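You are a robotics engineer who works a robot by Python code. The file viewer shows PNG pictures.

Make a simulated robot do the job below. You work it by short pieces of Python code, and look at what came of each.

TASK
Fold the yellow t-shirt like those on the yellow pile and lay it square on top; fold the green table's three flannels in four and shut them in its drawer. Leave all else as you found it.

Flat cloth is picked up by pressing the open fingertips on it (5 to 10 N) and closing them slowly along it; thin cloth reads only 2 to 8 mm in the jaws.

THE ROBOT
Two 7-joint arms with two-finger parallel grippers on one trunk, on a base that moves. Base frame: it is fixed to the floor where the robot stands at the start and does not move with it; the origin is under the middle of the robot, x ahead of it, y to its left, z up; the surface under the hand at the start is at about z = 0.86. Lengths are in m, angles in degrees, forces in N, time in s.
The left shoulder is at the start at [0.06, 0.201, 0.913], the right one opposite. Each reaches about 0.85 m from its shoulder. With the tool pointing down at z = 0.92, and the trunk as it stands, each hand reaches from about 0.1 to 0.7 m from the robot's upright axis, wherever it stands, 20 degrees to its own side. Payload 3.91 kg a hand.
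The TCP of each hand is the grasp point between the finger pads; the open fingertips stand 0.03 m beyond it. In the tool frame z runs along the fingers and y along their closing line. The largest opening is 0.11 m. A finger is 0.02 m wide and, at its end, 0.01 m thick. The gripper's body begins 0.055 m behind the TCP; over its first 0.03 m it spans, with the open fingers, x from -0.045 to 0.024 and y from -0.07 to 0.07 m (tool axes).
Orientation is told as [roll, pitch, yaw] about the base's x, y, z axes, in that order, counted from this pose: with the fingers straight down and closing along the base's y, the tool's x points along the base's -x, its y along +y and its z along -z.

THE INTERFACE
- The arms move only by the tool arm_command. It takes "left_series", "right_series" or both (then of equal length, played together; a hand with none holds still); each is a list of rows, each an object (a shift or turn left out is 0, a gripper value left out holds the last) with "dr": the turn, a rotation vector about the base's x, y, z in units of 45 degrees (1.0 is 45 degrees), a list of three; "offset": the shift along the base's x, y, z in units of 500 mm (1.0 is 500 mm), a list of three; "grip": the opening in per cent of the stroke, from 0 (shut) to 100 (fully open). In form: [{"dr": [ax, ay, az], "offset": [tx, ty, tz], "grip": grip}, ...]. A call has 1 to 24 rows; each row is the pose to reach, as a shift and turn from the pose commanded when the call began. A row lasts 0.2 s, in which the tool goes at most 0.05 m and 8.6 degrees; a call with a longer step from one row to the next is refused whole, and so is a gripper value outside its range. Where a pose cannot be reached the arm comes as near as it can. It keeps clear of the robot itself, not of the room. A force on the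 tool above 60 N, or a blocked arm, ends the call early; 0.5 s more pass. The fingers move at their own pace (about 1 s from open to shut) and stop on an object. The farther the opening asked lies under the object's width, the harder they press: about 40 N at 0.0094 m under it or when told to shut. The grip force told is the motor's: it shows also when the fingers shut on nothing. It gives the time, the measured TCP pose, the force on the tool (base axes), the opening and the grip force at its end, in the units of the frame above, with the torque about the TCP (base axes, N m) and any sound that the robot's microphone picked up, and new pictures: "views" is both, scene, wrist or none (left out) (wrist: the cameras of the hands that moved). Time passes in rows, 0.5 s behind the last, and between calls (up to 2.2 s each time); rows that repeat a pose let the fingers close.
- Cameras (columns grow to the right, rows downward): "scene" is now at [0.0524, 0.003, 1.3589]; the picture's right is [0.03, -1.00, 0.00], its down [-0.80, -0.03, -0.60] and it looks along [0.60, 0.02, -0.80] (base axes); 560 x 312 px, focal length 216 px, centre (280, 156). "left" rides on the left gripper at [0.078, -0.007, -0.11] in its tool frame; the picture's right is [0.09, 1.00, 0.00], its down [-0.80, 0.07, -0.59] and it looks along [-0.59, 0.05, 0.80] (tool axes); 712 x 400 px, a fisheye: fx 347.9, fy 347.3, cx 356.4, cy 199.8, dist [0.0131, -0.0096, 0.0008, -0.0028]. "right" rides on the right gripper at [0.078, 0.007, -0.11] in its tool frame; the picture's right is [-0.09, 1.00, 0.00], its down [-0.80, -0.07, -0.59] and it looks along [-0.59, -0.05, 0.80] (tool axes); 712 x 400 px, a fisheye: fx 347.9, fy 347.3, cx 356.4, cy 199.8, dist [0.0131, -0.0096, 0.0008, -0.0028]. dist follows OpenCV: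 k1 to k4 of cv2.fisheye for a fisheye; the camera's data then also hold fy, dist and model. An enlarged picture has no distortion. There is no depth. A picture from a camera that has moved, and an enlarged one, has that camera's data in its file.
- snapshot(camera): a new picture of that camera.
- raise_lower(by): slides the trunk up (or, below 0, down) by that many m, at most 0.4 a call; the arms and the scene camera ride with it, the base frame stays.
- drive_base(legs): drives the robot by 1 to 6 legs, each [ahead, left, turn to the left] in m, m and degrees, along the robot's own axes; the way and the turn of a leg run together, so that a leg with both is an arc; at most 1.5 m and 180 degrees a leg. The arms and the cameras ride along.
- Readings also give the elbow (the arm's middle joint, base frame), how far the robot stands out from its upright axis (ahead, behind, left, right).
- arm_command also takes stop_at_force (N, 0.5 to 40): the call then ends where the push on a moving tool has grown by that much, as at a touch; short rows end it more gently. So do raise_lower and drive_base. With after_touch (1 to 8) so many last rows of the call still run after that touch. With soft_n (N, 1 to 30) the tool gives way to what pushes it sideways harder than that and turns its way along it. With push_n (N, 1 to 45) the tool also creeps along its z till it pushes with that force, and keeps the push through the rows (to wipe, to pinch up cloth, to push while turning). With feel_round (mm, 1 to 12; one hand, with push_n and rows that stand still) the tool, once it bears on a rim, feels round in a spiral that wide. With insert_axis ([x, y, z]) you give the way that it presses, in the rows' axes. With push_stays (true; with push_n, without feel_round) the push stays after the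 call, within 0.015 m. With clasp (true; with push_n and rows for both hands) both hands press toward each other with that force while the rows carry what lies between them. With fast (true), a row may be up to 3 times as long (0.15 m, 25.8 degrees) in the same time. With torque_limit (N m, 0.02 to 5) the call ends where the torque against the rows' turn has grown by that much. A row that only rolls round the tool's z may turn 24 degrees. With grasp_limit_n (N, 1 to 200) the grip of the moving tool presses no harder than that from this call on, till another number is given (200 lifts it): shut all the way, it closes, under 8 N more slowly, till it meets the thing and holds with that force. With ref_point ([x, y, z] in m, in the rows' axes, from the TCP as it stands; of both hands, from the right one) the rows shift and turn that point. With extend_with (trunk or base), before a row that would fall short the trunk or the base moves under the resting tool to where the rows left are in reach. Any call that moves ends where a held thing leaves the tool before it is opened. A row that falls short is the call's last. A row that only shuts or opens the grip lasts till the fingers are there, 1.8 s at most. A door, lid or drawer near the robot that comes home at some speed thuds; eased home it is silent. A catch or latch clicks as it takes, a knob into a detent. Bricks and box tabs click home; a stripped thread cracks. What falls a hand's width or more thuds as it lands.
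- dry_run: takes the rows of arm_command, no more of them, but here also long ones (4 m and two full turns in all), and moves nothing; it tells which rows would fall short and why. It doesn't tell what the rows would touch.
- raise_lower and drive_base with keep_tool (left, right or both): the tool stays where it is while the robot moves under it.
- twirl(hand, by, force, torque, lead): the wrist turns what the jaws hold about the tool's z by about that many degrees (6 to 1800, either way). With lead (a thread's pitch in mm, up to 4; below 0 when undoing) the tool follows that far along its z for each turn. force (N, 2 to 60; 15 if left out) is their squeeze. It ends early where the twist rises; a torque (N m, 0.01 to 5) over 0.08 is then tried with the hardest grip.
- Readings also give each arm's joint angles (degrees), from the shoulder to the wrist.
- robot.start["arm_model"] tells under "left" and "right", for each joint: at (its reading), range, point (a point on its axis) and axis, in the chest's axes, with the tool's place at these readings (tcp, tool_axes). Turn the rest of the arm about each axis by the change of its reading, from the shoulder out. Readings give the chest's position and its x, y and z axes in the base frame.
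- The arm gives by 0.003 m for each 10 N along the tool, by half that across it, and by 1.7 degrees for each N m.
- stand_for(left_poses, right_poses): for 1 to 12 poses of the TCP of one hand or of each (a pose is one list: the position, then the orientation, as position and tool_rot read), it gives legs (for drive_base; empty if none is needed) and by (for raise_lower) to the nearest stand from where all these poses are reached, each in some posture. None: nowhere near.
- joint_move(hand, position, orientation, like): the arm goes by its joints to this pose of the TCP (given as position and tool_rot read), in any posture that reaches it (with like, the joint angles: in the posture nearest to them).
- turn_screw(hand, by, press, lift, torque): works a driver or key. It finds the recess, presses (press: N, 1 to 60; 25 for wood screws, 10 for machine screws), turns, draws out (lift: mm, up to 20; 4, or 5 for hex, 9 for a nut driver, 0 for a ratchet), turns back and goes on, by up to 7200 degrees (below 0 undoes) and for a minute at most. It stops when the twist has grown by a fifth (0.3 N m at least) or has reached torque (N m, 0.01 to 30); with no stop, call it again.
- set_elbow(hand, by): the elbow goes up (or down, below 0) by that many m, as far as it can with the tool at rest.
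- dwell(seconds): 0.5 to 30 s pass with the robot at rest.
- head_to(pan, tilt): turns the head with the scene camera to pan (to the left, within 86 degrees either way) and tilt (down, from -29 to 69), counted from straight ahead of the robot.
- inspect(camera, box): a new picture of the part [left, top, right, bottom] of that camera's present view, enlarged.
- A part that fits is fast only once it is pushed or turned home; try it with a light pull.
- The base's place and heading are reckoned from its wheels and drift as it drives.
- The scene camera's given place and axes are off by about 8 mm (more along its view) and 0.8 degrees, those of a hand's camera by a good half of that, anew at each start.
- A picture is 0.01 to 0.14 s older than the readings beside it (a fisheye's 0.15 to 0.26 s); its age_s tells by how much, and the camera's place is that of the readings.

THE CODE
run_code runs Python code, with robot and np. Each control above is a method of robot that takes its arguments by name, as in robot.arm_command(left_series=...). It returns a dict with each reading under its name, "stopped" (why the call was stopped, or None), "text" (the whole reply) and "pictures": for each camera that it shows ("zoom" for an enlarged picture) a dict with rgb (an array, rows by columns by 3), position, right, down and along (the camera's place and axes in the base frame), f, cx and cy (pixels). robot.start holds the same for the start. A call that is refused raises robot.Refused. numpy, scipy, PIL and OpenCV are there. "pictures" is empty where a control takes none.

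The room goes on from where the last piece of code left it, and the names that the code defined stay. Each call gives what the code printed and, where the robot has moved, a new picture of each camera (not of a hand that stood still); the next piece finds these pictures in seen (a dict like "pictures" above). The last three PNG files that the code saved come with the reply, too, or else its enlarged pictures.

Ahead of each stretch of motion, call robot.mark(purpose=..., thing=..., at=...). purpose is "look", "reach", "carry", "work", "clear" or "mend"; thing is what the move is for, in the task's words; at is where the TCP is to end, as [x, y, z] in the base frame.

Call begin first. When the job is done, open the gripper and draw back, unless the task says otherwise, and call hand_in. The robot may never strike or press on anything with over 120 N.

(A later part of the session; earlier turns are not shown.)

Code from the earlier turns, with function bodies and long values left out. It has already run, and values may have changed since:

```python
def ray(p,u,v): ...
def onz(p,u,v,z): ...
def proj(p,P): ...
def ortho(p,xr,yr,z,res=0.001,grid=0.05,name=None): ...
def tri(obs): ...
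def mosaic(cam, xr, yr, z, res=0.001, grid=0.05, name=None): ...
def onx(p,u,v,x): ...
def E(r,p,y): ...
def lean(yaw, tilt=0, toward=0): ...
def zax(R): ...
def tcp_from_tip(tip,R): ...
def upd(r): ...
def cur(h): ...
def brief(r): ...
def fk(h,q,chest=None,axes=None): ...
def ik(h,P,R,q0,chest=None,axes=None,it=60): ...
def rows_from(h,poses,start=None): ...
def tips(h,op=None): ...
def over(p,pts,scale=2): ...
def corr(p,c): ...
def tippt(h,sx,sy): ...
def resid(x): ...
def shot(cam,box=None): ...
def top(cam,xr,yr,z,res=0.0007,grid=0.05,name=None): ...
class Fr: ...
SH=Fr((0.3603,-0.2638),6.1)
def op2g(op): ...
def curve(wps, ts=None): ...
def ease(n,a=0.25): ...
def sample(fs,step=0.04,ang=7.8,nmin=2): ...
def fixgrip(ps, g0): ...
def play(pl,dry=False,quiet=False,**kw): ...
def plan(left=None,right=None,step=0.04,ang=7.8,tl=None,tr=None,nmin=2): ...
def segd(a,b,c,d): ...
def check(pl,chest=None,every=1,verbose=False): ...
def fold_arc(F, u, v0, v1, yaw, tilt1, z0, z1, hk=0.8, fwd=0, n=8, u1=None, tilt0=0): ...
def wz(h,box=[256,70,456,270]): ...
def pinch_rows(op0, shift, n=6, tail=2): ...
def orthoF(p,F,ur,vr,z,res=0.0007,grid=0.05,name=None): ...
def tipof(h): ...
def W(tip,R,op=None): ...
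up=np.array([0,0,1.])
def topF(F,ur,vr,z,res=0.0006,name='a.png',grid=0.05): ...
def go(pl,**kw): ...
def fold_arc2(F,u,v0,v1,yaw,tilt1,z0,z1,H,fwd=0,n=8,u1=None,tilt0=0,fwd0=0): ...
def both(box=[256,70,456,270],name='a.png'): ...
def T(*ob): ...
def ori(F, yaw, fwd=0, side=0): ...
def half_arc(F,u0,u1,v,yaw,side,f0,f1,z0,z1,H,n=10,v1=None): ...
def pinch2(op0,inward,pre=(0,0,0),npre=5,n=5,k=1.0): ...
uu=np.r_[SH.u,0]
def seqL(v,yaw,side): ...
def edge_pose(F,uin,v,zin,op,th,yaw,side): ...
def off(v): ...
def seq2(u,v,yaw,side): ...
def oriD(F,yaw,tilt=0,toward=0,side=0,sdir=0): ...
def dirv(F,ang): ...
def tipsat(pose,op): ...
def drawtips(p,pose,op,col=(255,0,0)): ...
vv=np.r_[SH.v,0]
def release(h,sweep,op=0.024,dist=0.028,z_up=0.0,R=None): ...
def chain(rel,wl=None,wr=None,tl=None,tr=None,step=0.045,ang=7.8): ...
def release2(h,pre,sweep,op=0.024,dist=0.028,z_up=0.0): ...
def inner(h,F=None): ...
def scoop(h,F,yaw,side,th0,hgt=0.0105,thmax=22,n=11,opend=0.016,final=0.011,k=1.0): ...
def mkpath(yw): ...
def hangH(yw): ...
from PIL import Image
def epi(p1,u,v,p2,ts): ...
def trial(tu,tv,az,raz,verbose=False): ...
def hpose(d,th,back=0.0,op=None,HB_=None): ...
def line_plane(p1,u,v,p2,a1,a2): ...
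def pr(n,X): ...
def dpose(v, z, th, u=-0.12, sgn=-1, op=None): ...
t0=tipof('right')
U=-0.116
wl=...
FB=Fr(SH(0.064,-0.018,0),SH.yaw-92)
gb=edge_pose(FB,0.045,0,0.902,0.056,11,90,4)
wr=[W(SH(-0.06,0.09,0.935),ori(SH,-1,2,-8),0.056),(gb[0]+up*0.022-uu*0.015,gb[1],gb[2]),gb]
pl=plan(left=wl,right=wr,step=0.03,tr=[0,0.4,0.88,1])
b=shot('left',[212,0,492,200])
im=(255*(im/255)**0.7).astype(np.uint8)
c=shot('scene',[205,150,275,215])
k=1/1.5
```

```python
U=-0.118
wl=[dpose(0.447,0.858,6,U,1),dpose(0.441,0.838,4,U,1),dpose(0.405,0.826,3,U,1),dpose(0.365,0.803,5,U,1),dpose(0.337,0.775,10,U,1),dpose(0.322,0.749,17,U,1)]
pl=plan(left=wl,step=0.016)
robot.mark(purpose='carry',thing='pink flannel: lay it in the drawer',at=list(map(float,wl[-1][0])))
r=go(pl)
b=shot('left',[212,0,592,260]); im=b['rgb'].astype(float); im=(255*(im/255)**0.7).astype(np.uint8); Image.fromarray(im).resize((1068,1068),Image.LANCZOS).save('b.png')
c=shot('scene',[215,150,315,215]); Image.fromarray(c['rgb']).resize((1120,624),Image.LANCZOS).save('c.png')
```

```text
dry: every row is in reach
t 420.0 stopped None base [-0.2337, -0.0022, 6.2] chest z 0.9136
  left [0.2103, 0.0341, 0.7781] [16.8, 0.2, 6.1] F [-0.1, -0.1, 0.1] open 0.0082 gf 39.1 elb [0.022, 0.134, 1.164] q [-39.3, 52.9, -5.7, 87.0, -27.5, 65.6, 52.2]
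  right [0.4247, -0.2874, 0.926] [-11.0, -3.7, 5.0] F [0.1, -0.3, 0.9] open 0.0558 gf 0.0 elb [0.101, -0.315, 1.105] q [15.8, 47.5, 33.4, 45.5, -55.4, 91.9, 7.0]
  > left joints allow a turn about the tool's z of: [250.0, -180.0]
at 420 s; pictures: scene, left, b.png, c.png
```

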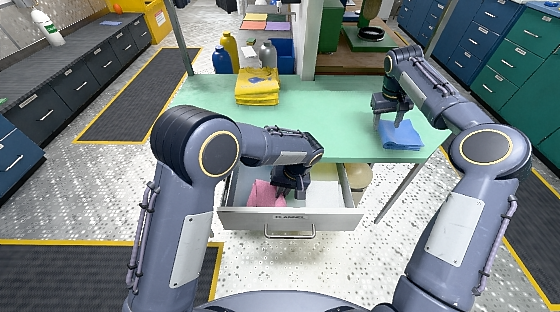

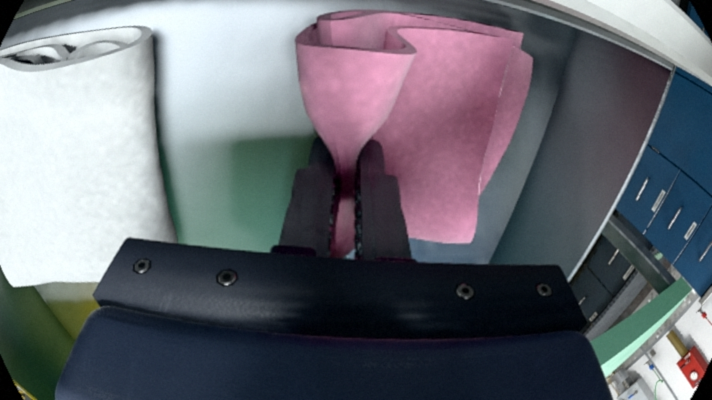

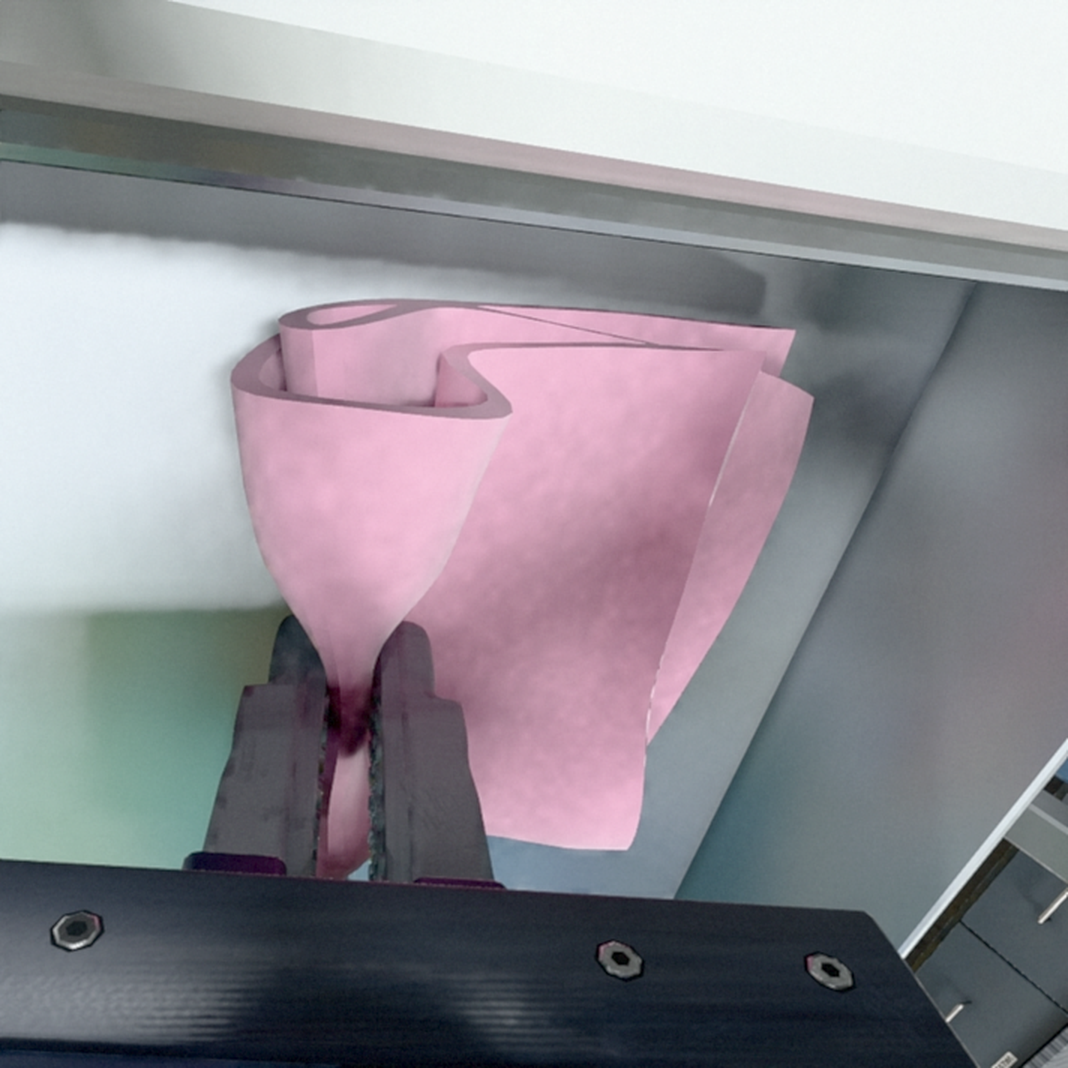

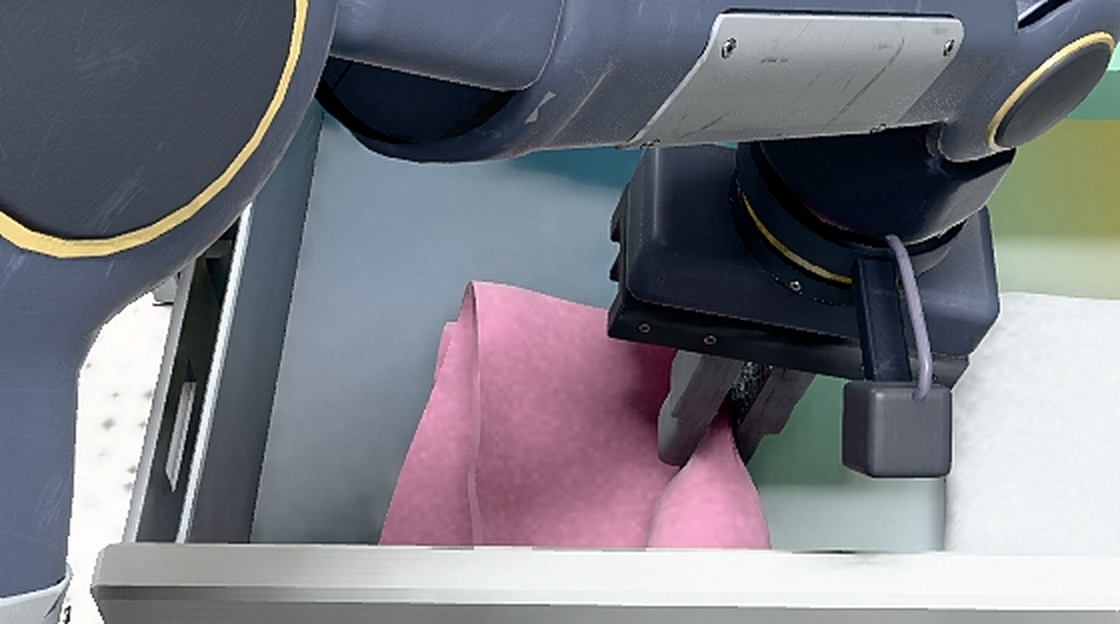

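```python
R_=cur('left')[1]; t1=tipof('left')
rel={'left':[W(t1,R_,0.03),W(t1,R_),W(t1-vv*0.001+up*0.004,R_),W(t1-vv*0.006+up*0.016,R_),W(t1-vv*0.014+up*0.035,R_),W(t1-vv*0.016+up*0.06,R_)]}
pl=chain(rel,[dpose(0.35,0.90,4,-0.125,1)],None,step=0.03)
robot.mark(purpose='clear',thing='pink flannel',at=list(map(float,pl['left'][-1][0])))
r=go(pl)
b=shot('left',[212,0,502,170]); im=b['rgb'].astype(float); im=(255*(im/255)**0.8).astype(np.uint8); Image.fromarray(im).resize((1068,1068),Image.LANCZOS).save('b.png')
q=orthoF(b,SH,(-0.21,-0.02),(0.22,0.49),0.74,res=0.00025,name='a.png')
c=shot('scene',[215,150,315,215]); Image.fromarray(c['rgb']).resize((1120,624),Image.LANCZOS).save('c.png')
```

```text
dry: every row is in reach
t 423.1 stopped None base [-0.2337, -0.0022, 6.2] chest z 0.9136
  left [0.1984, 0.0692, 0.9298] [4.0, -0.4, 6.0] F [-0.1, 0.4, 0.1] open 0.0303 gf 0.0 elb [-0.054, 0.221, 1.221] q [-35.5, 31.0, -2.1, 86.9, -19.7, 76.3, 40.5]
  right [0.4248, -0.2872, 0.926] [-11.0, -3.7, 5.0] F [0.3, -0.8, 0.6] open 0.0558 gf 0.0 elb [0.102, -0.315, 1.105] q [15.8, 47.5, 33.4, 45.4, -55.4, 91.9, 7.0]
  > left joints allow a turn about the tool's z of: [230.0, -190.0]
at 423 s; pictures: scene, left, b.png, a.png, c.png
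```

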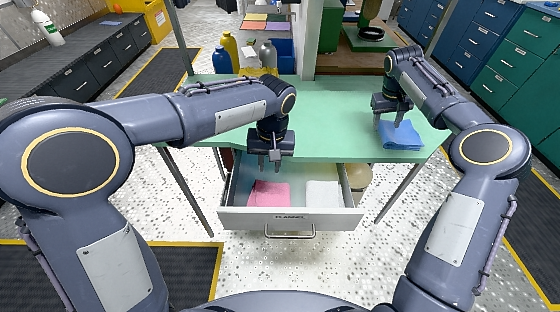

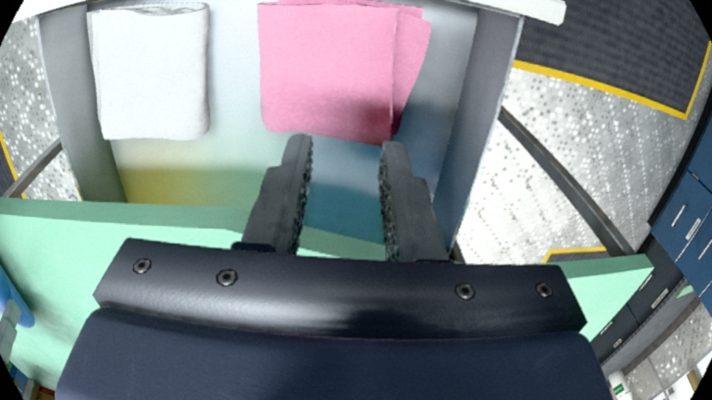

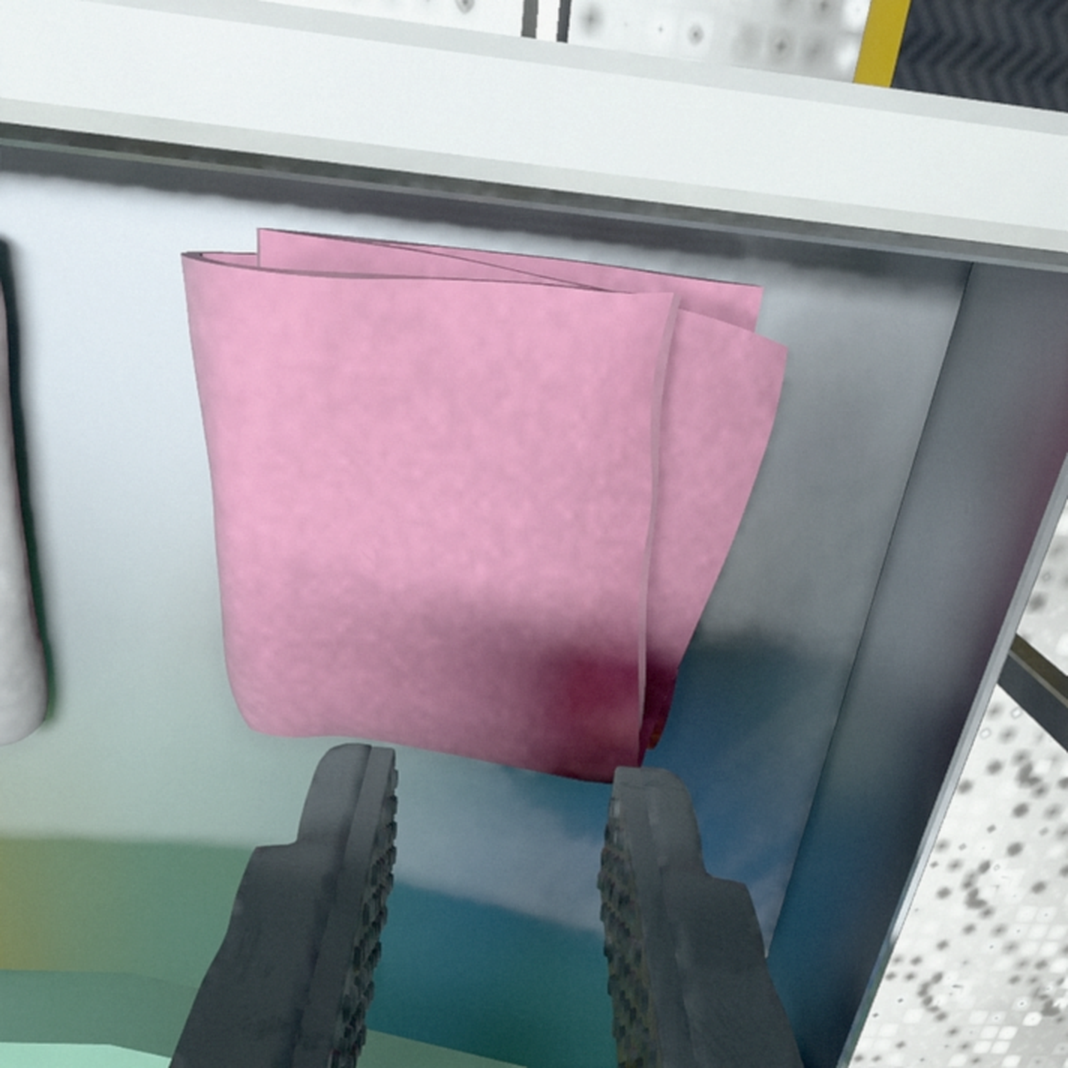

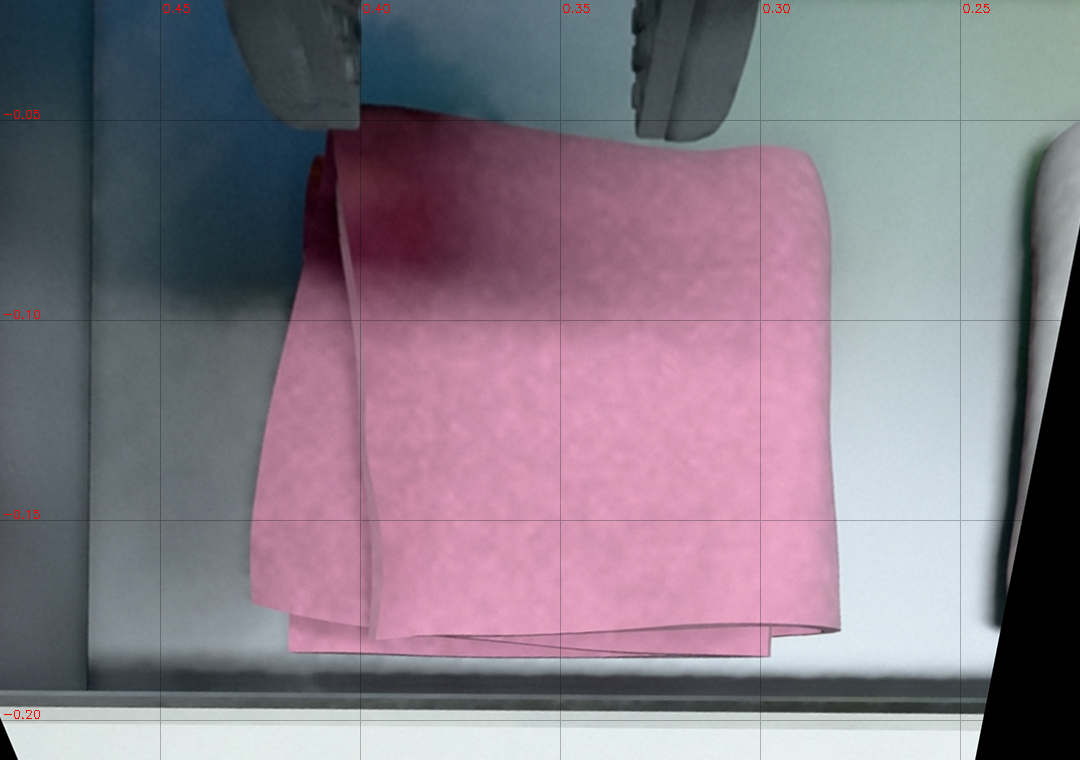

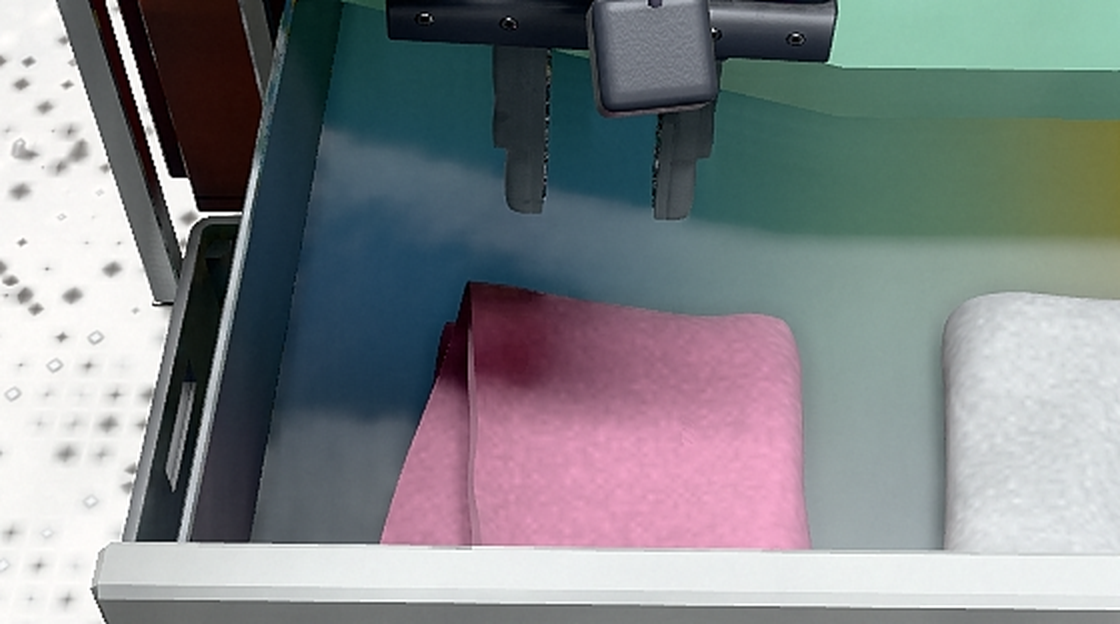

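```python
b=shot('left',[365,0,445,60]); Image.fromarray(b['rgb']).resize((1068,1068),Image.LANCZOS).save('b.png')
c=shot('scene',[240,177,280,208]); Image.fromarray(c['rgb']).resize((1120,624),Image.LANCZOS).save('c.png')
a=shot('left',[350,70,440,160]); Image.fromarray(a['rgb']).resize((1068,1068),Image.LANCZOS).save('a.png')
print(SH.inv(np.array(b['position'])),b['position'][2],SH.inv(np.array(c['position'])))
```

```text
[-0.2047  0.338 ] 1.0384249266736274 [-0.4983  0.3189]
at 423 s; pictures: b.png, c.png, a.png
```

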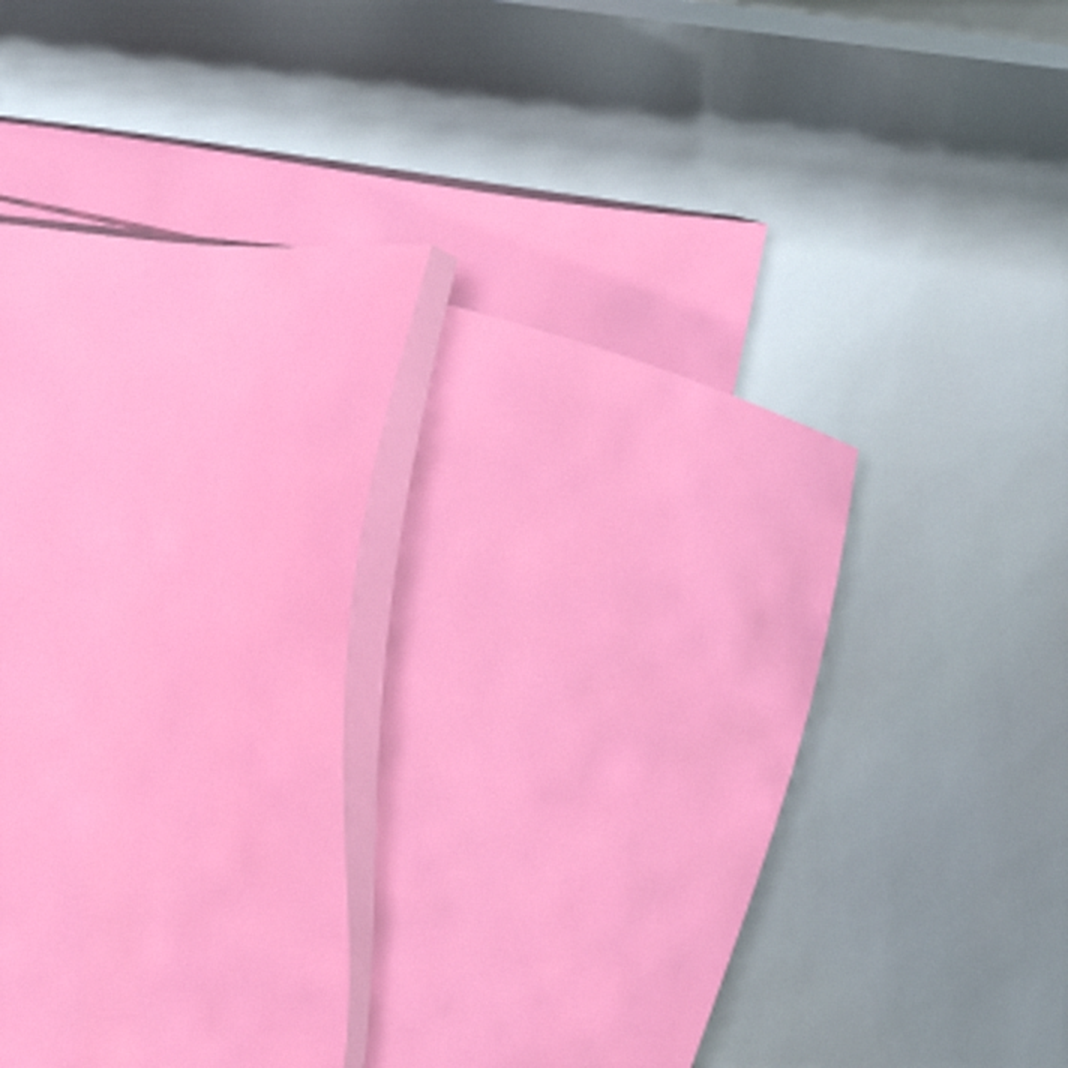

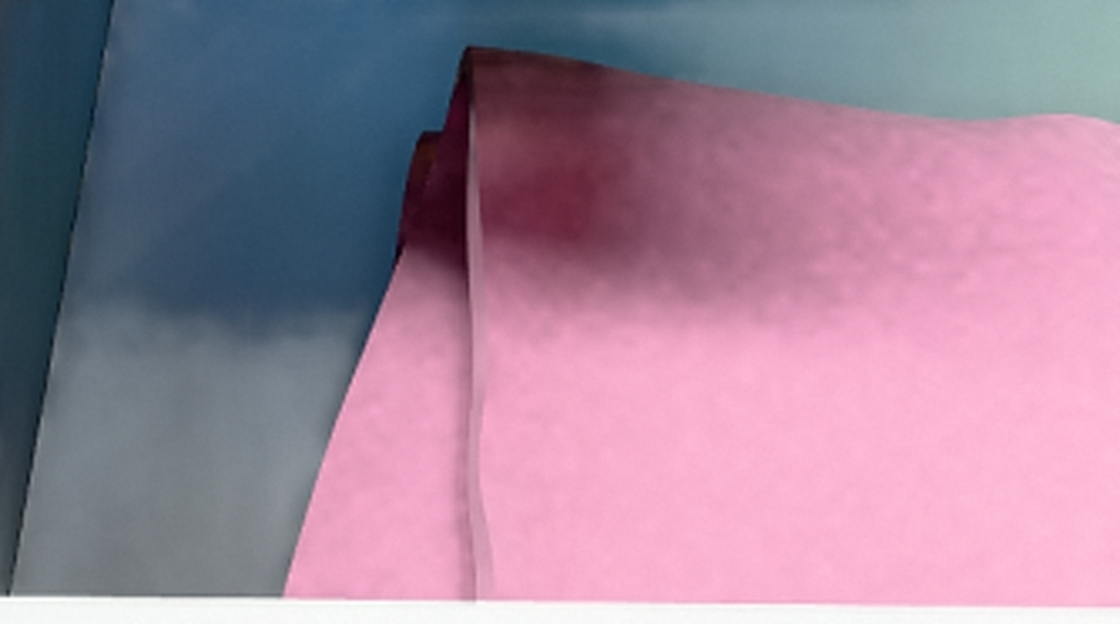

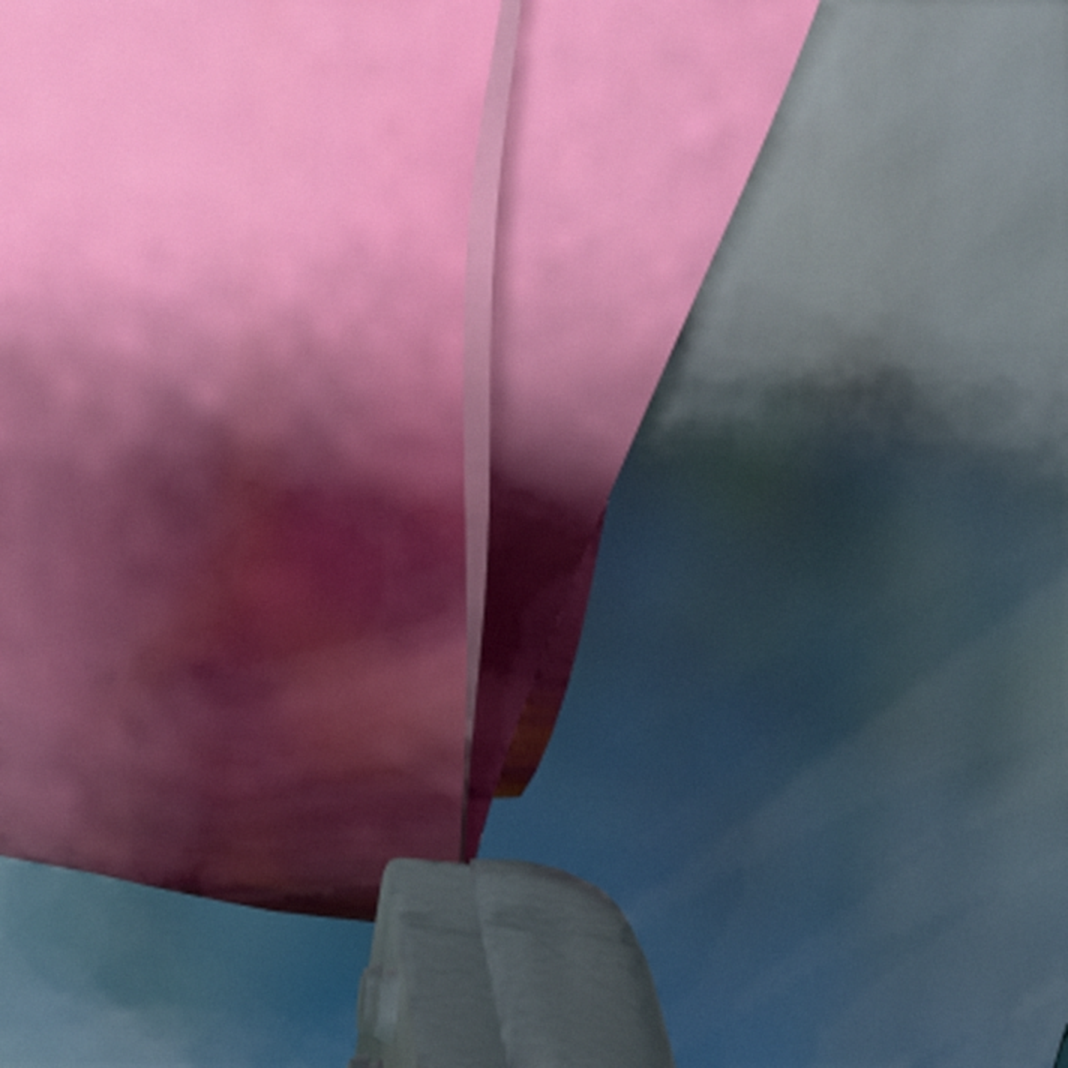

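```python
FT=Fr(SH(-0.155,0.3955,0),SH.yaw-90)
Rv=ori(SH,0,0,0)
pl=plan(left=[W(SH(-0.152,0.388,0.80),Rv,0.040),W(SH(-0.155,0.3895,0.753),Rv,0.040)],step=0.03)
robot.mark(purpose='mend',thing='pink flannel: top leaf ends short',at=list(map(float,pl['left'][-1][0])))
r=go(pl,quiet=True)
b=shot('left',[212,0,502,230]); im=b['rgb'].astype(float); im=(255*(im/255)**0.8).astype(np.uint8); Image.fromarray(im).resize((1068,1068),Image.LANCZOS).save('b.png')
print(r['left_force'],r['left_opening'],[(SH.inv(x),x[2]) for x in inner('left',FT)])
```

```text
dry: every row is in reach
[0.0, 0.2, 0.1] 0.0394 [(array([-0.1551,  0.3706]), np.float64(0.7527660744270573)), (array([-0.1552,  0.41  ]), np.float64(0.7528348394220473))]
at 425 s; pictures: scene, left, b.png
```

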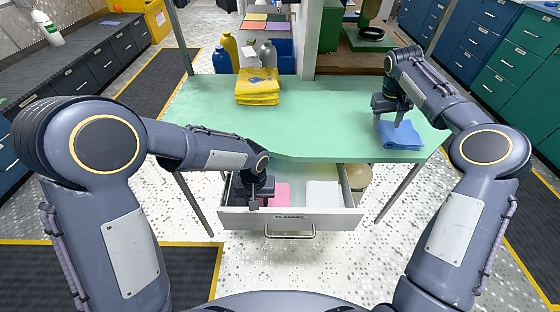

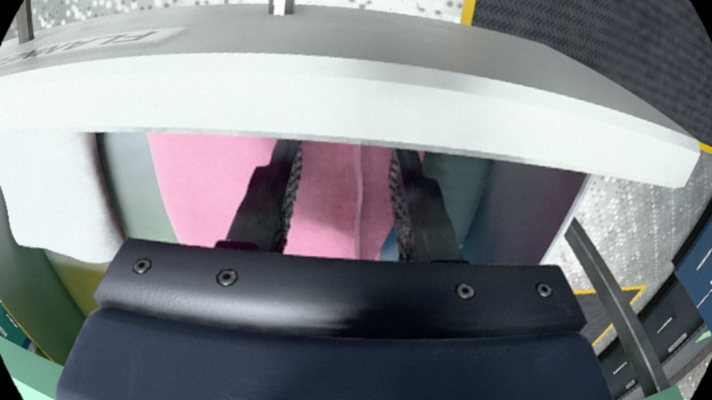

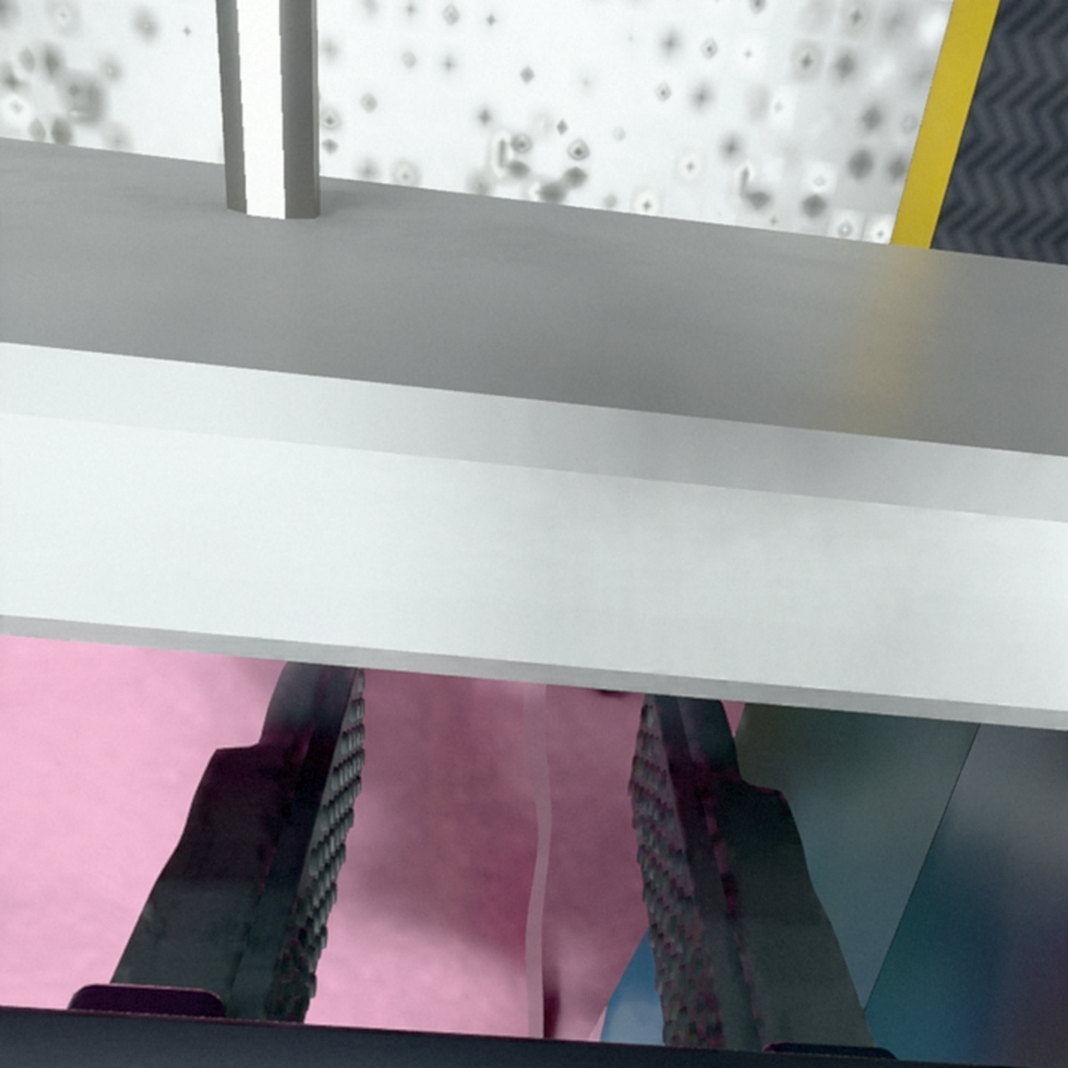

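```python
r=brief(robot.arm_command(left_series=pinch2(0.0394,-vv,-0.0080*up,npre=3,n=5)))
print([(SH.inv(x),x[2]) for x in inner('left',FT)])
b=shot('left',[212,60,502,260]); im=b['rgb'].astype(float); im=(255*(im/255)**0.8).astype(np.uint8); Image.fromarray(im).resize((1068,1068),Image.LANCZOS).save('b.png')
c=shot('scene',[235,170,300,210]); Image.fromarray(c['rgb']).resize((1120,624),Image.LANCZOS).save('c.png')
```

```text
t 427.6 stopped None base [-0.2337, -0.0022, 6.2] chest z 0.914
  left [0.1664, 0.0908, 0.7753] [0.2, 0.1, 6.2] F [-0.2, 0.4, 0.8] open 0.0051 gf 5.9 elb [-0.015, 0.223, 1.2] q [-27.9, 37.3, -3.4, 108.1, -23.0, 45.7, 42.9]
  right [0.4246, -0.2871, 0.9261] [-11.0, -3.7, 5.0] F [0.2, -0.4, 0.4] open 0.0558 gf 0.0 elb [0.101, -0.315, 1.105] q [15.9, 47.5, 33.4, 45.5, -55.4, 91.8, 7.0]
  > left joints allow a turn about the tool's z of: [250.0, -200.0]
[(array([-0.1552,  0.3708]), np.float64(0.7452913273150377)), (array([-0.1552,  0.3759]), np.float64(0.7453091296101408))]
at 428 s; pictures: scene, left, b.png, c.png
```

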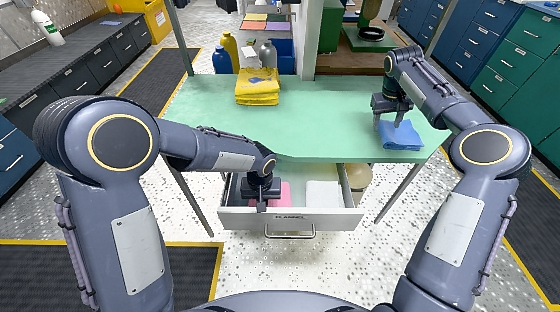

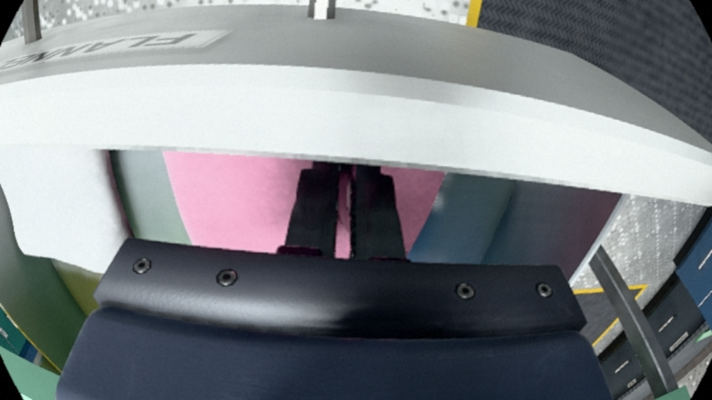

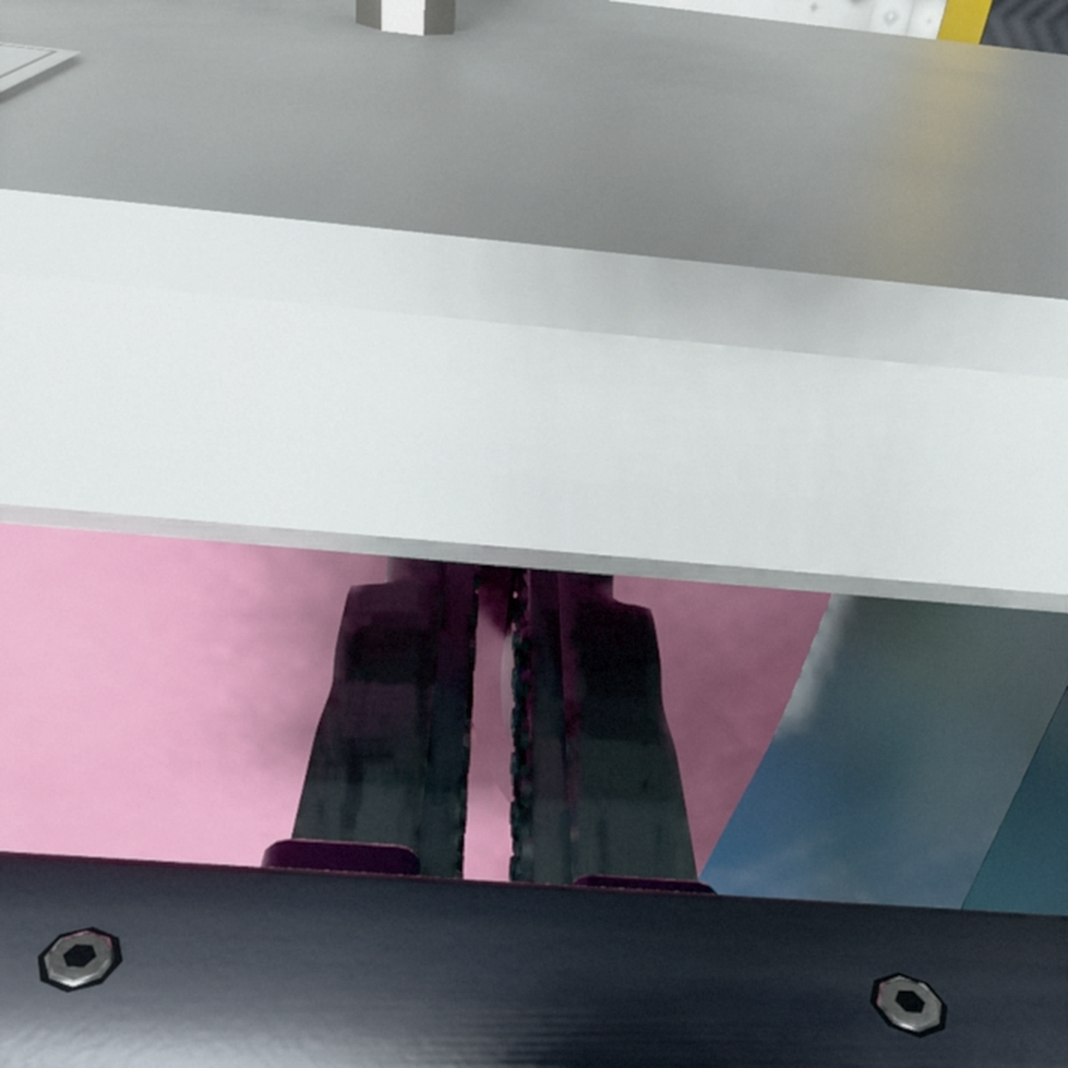

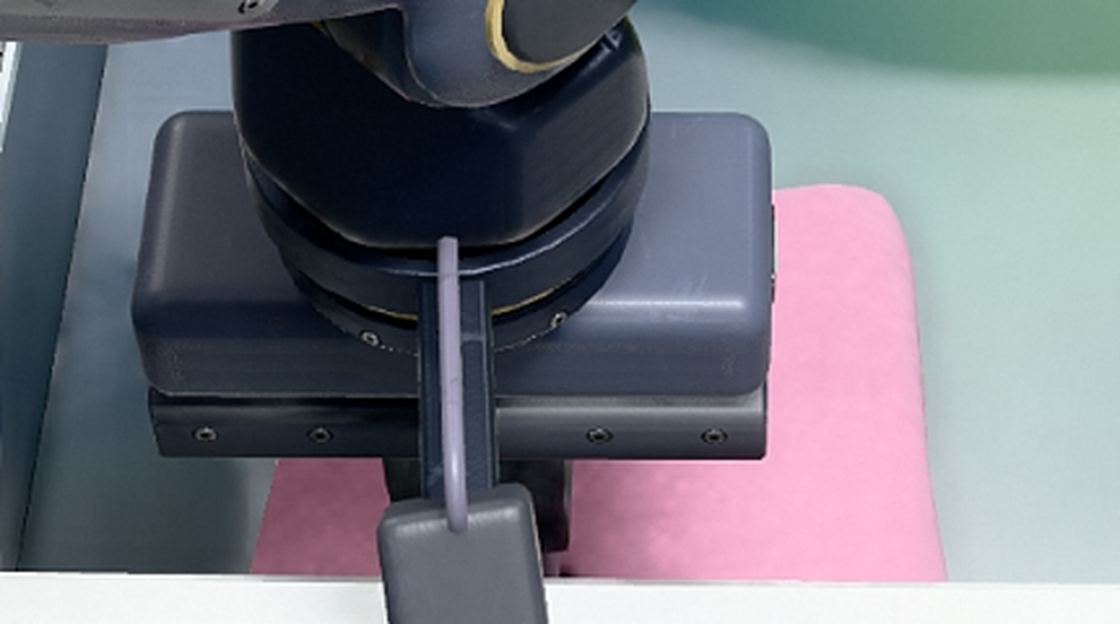

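```python
R_=cur('left')[1]; t0=tipof('left'); t1=t0+vv*0.023+up*0.002
pl={'left':[W(t0+up*0.004+vv*0.002,R_),W(t0+up*0.007+vv*0.010,R_),W(t0+up*0.005+vv*0.019,R_),W(t1,R_),W(t1,R_,0.024),W(t1,R_),W(t1+vv*0.006,R_),W(t1+vv*0.018,R_),W(t1+vv*0.030+up*0.002,R_),W(t1+vv*0.036+up*0.012,R_),W(t1+vv*0.036+up*0.04,R_)]}
pl=chain(pl,[W(SH(-0.13,0.425,0.90),ori(SH,0,0,-4))],None,step=0.035)
r=go(pl)
b=shot('left',[180,0,470,170]); im=b['rgb'].astype(float); im=(255*(im/255)**0.8).astype(np.uint8); Image.fromarray(im).resize((1068,1068),Image.LANCZOS).save('b.png')
q=orthoF(b,SH,(-0.21,-0.02),(0.22,0.49),0.74,res=0.00025,name='a.png')
c=shot('scene',[215,150,315,215]); Image.fromarray(c['rgb']).resize((1120,624),Image.LANCZOS).save('c.png')
```

```text
dry: every row is in reach
t 431.7 stopped None base [-0.2337, -0.0022, 6.2] chest z 0.914
  left [0.186, 0.1472, 0.9295] [-4.1, 0.2, 6.2] F [-0.4, 0.2, 0.3] open 0.0238 gf 0.2 elb [-0.092, 0.279, 1.227] q [-22.6, 20.7, -0.6, 95.1, -15.4, 71.0, 28.1]
  right [0.4247, -0.2869, 0.9262] [-11.0, -3.7, 5.0] F [0.2, -0.3, 0.5] open 0.0558 gf 0.1 elb [0.102, -0.315, 1.105] q [15.8, 47.5, 33.4, 45.5, -55.4, 91.9, 7.0]
  > left joints allow a turn about the tool's z of: [240.0, -210.0]
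at 432 s; pictures: scene, left, b.png, a.png, c.png
```

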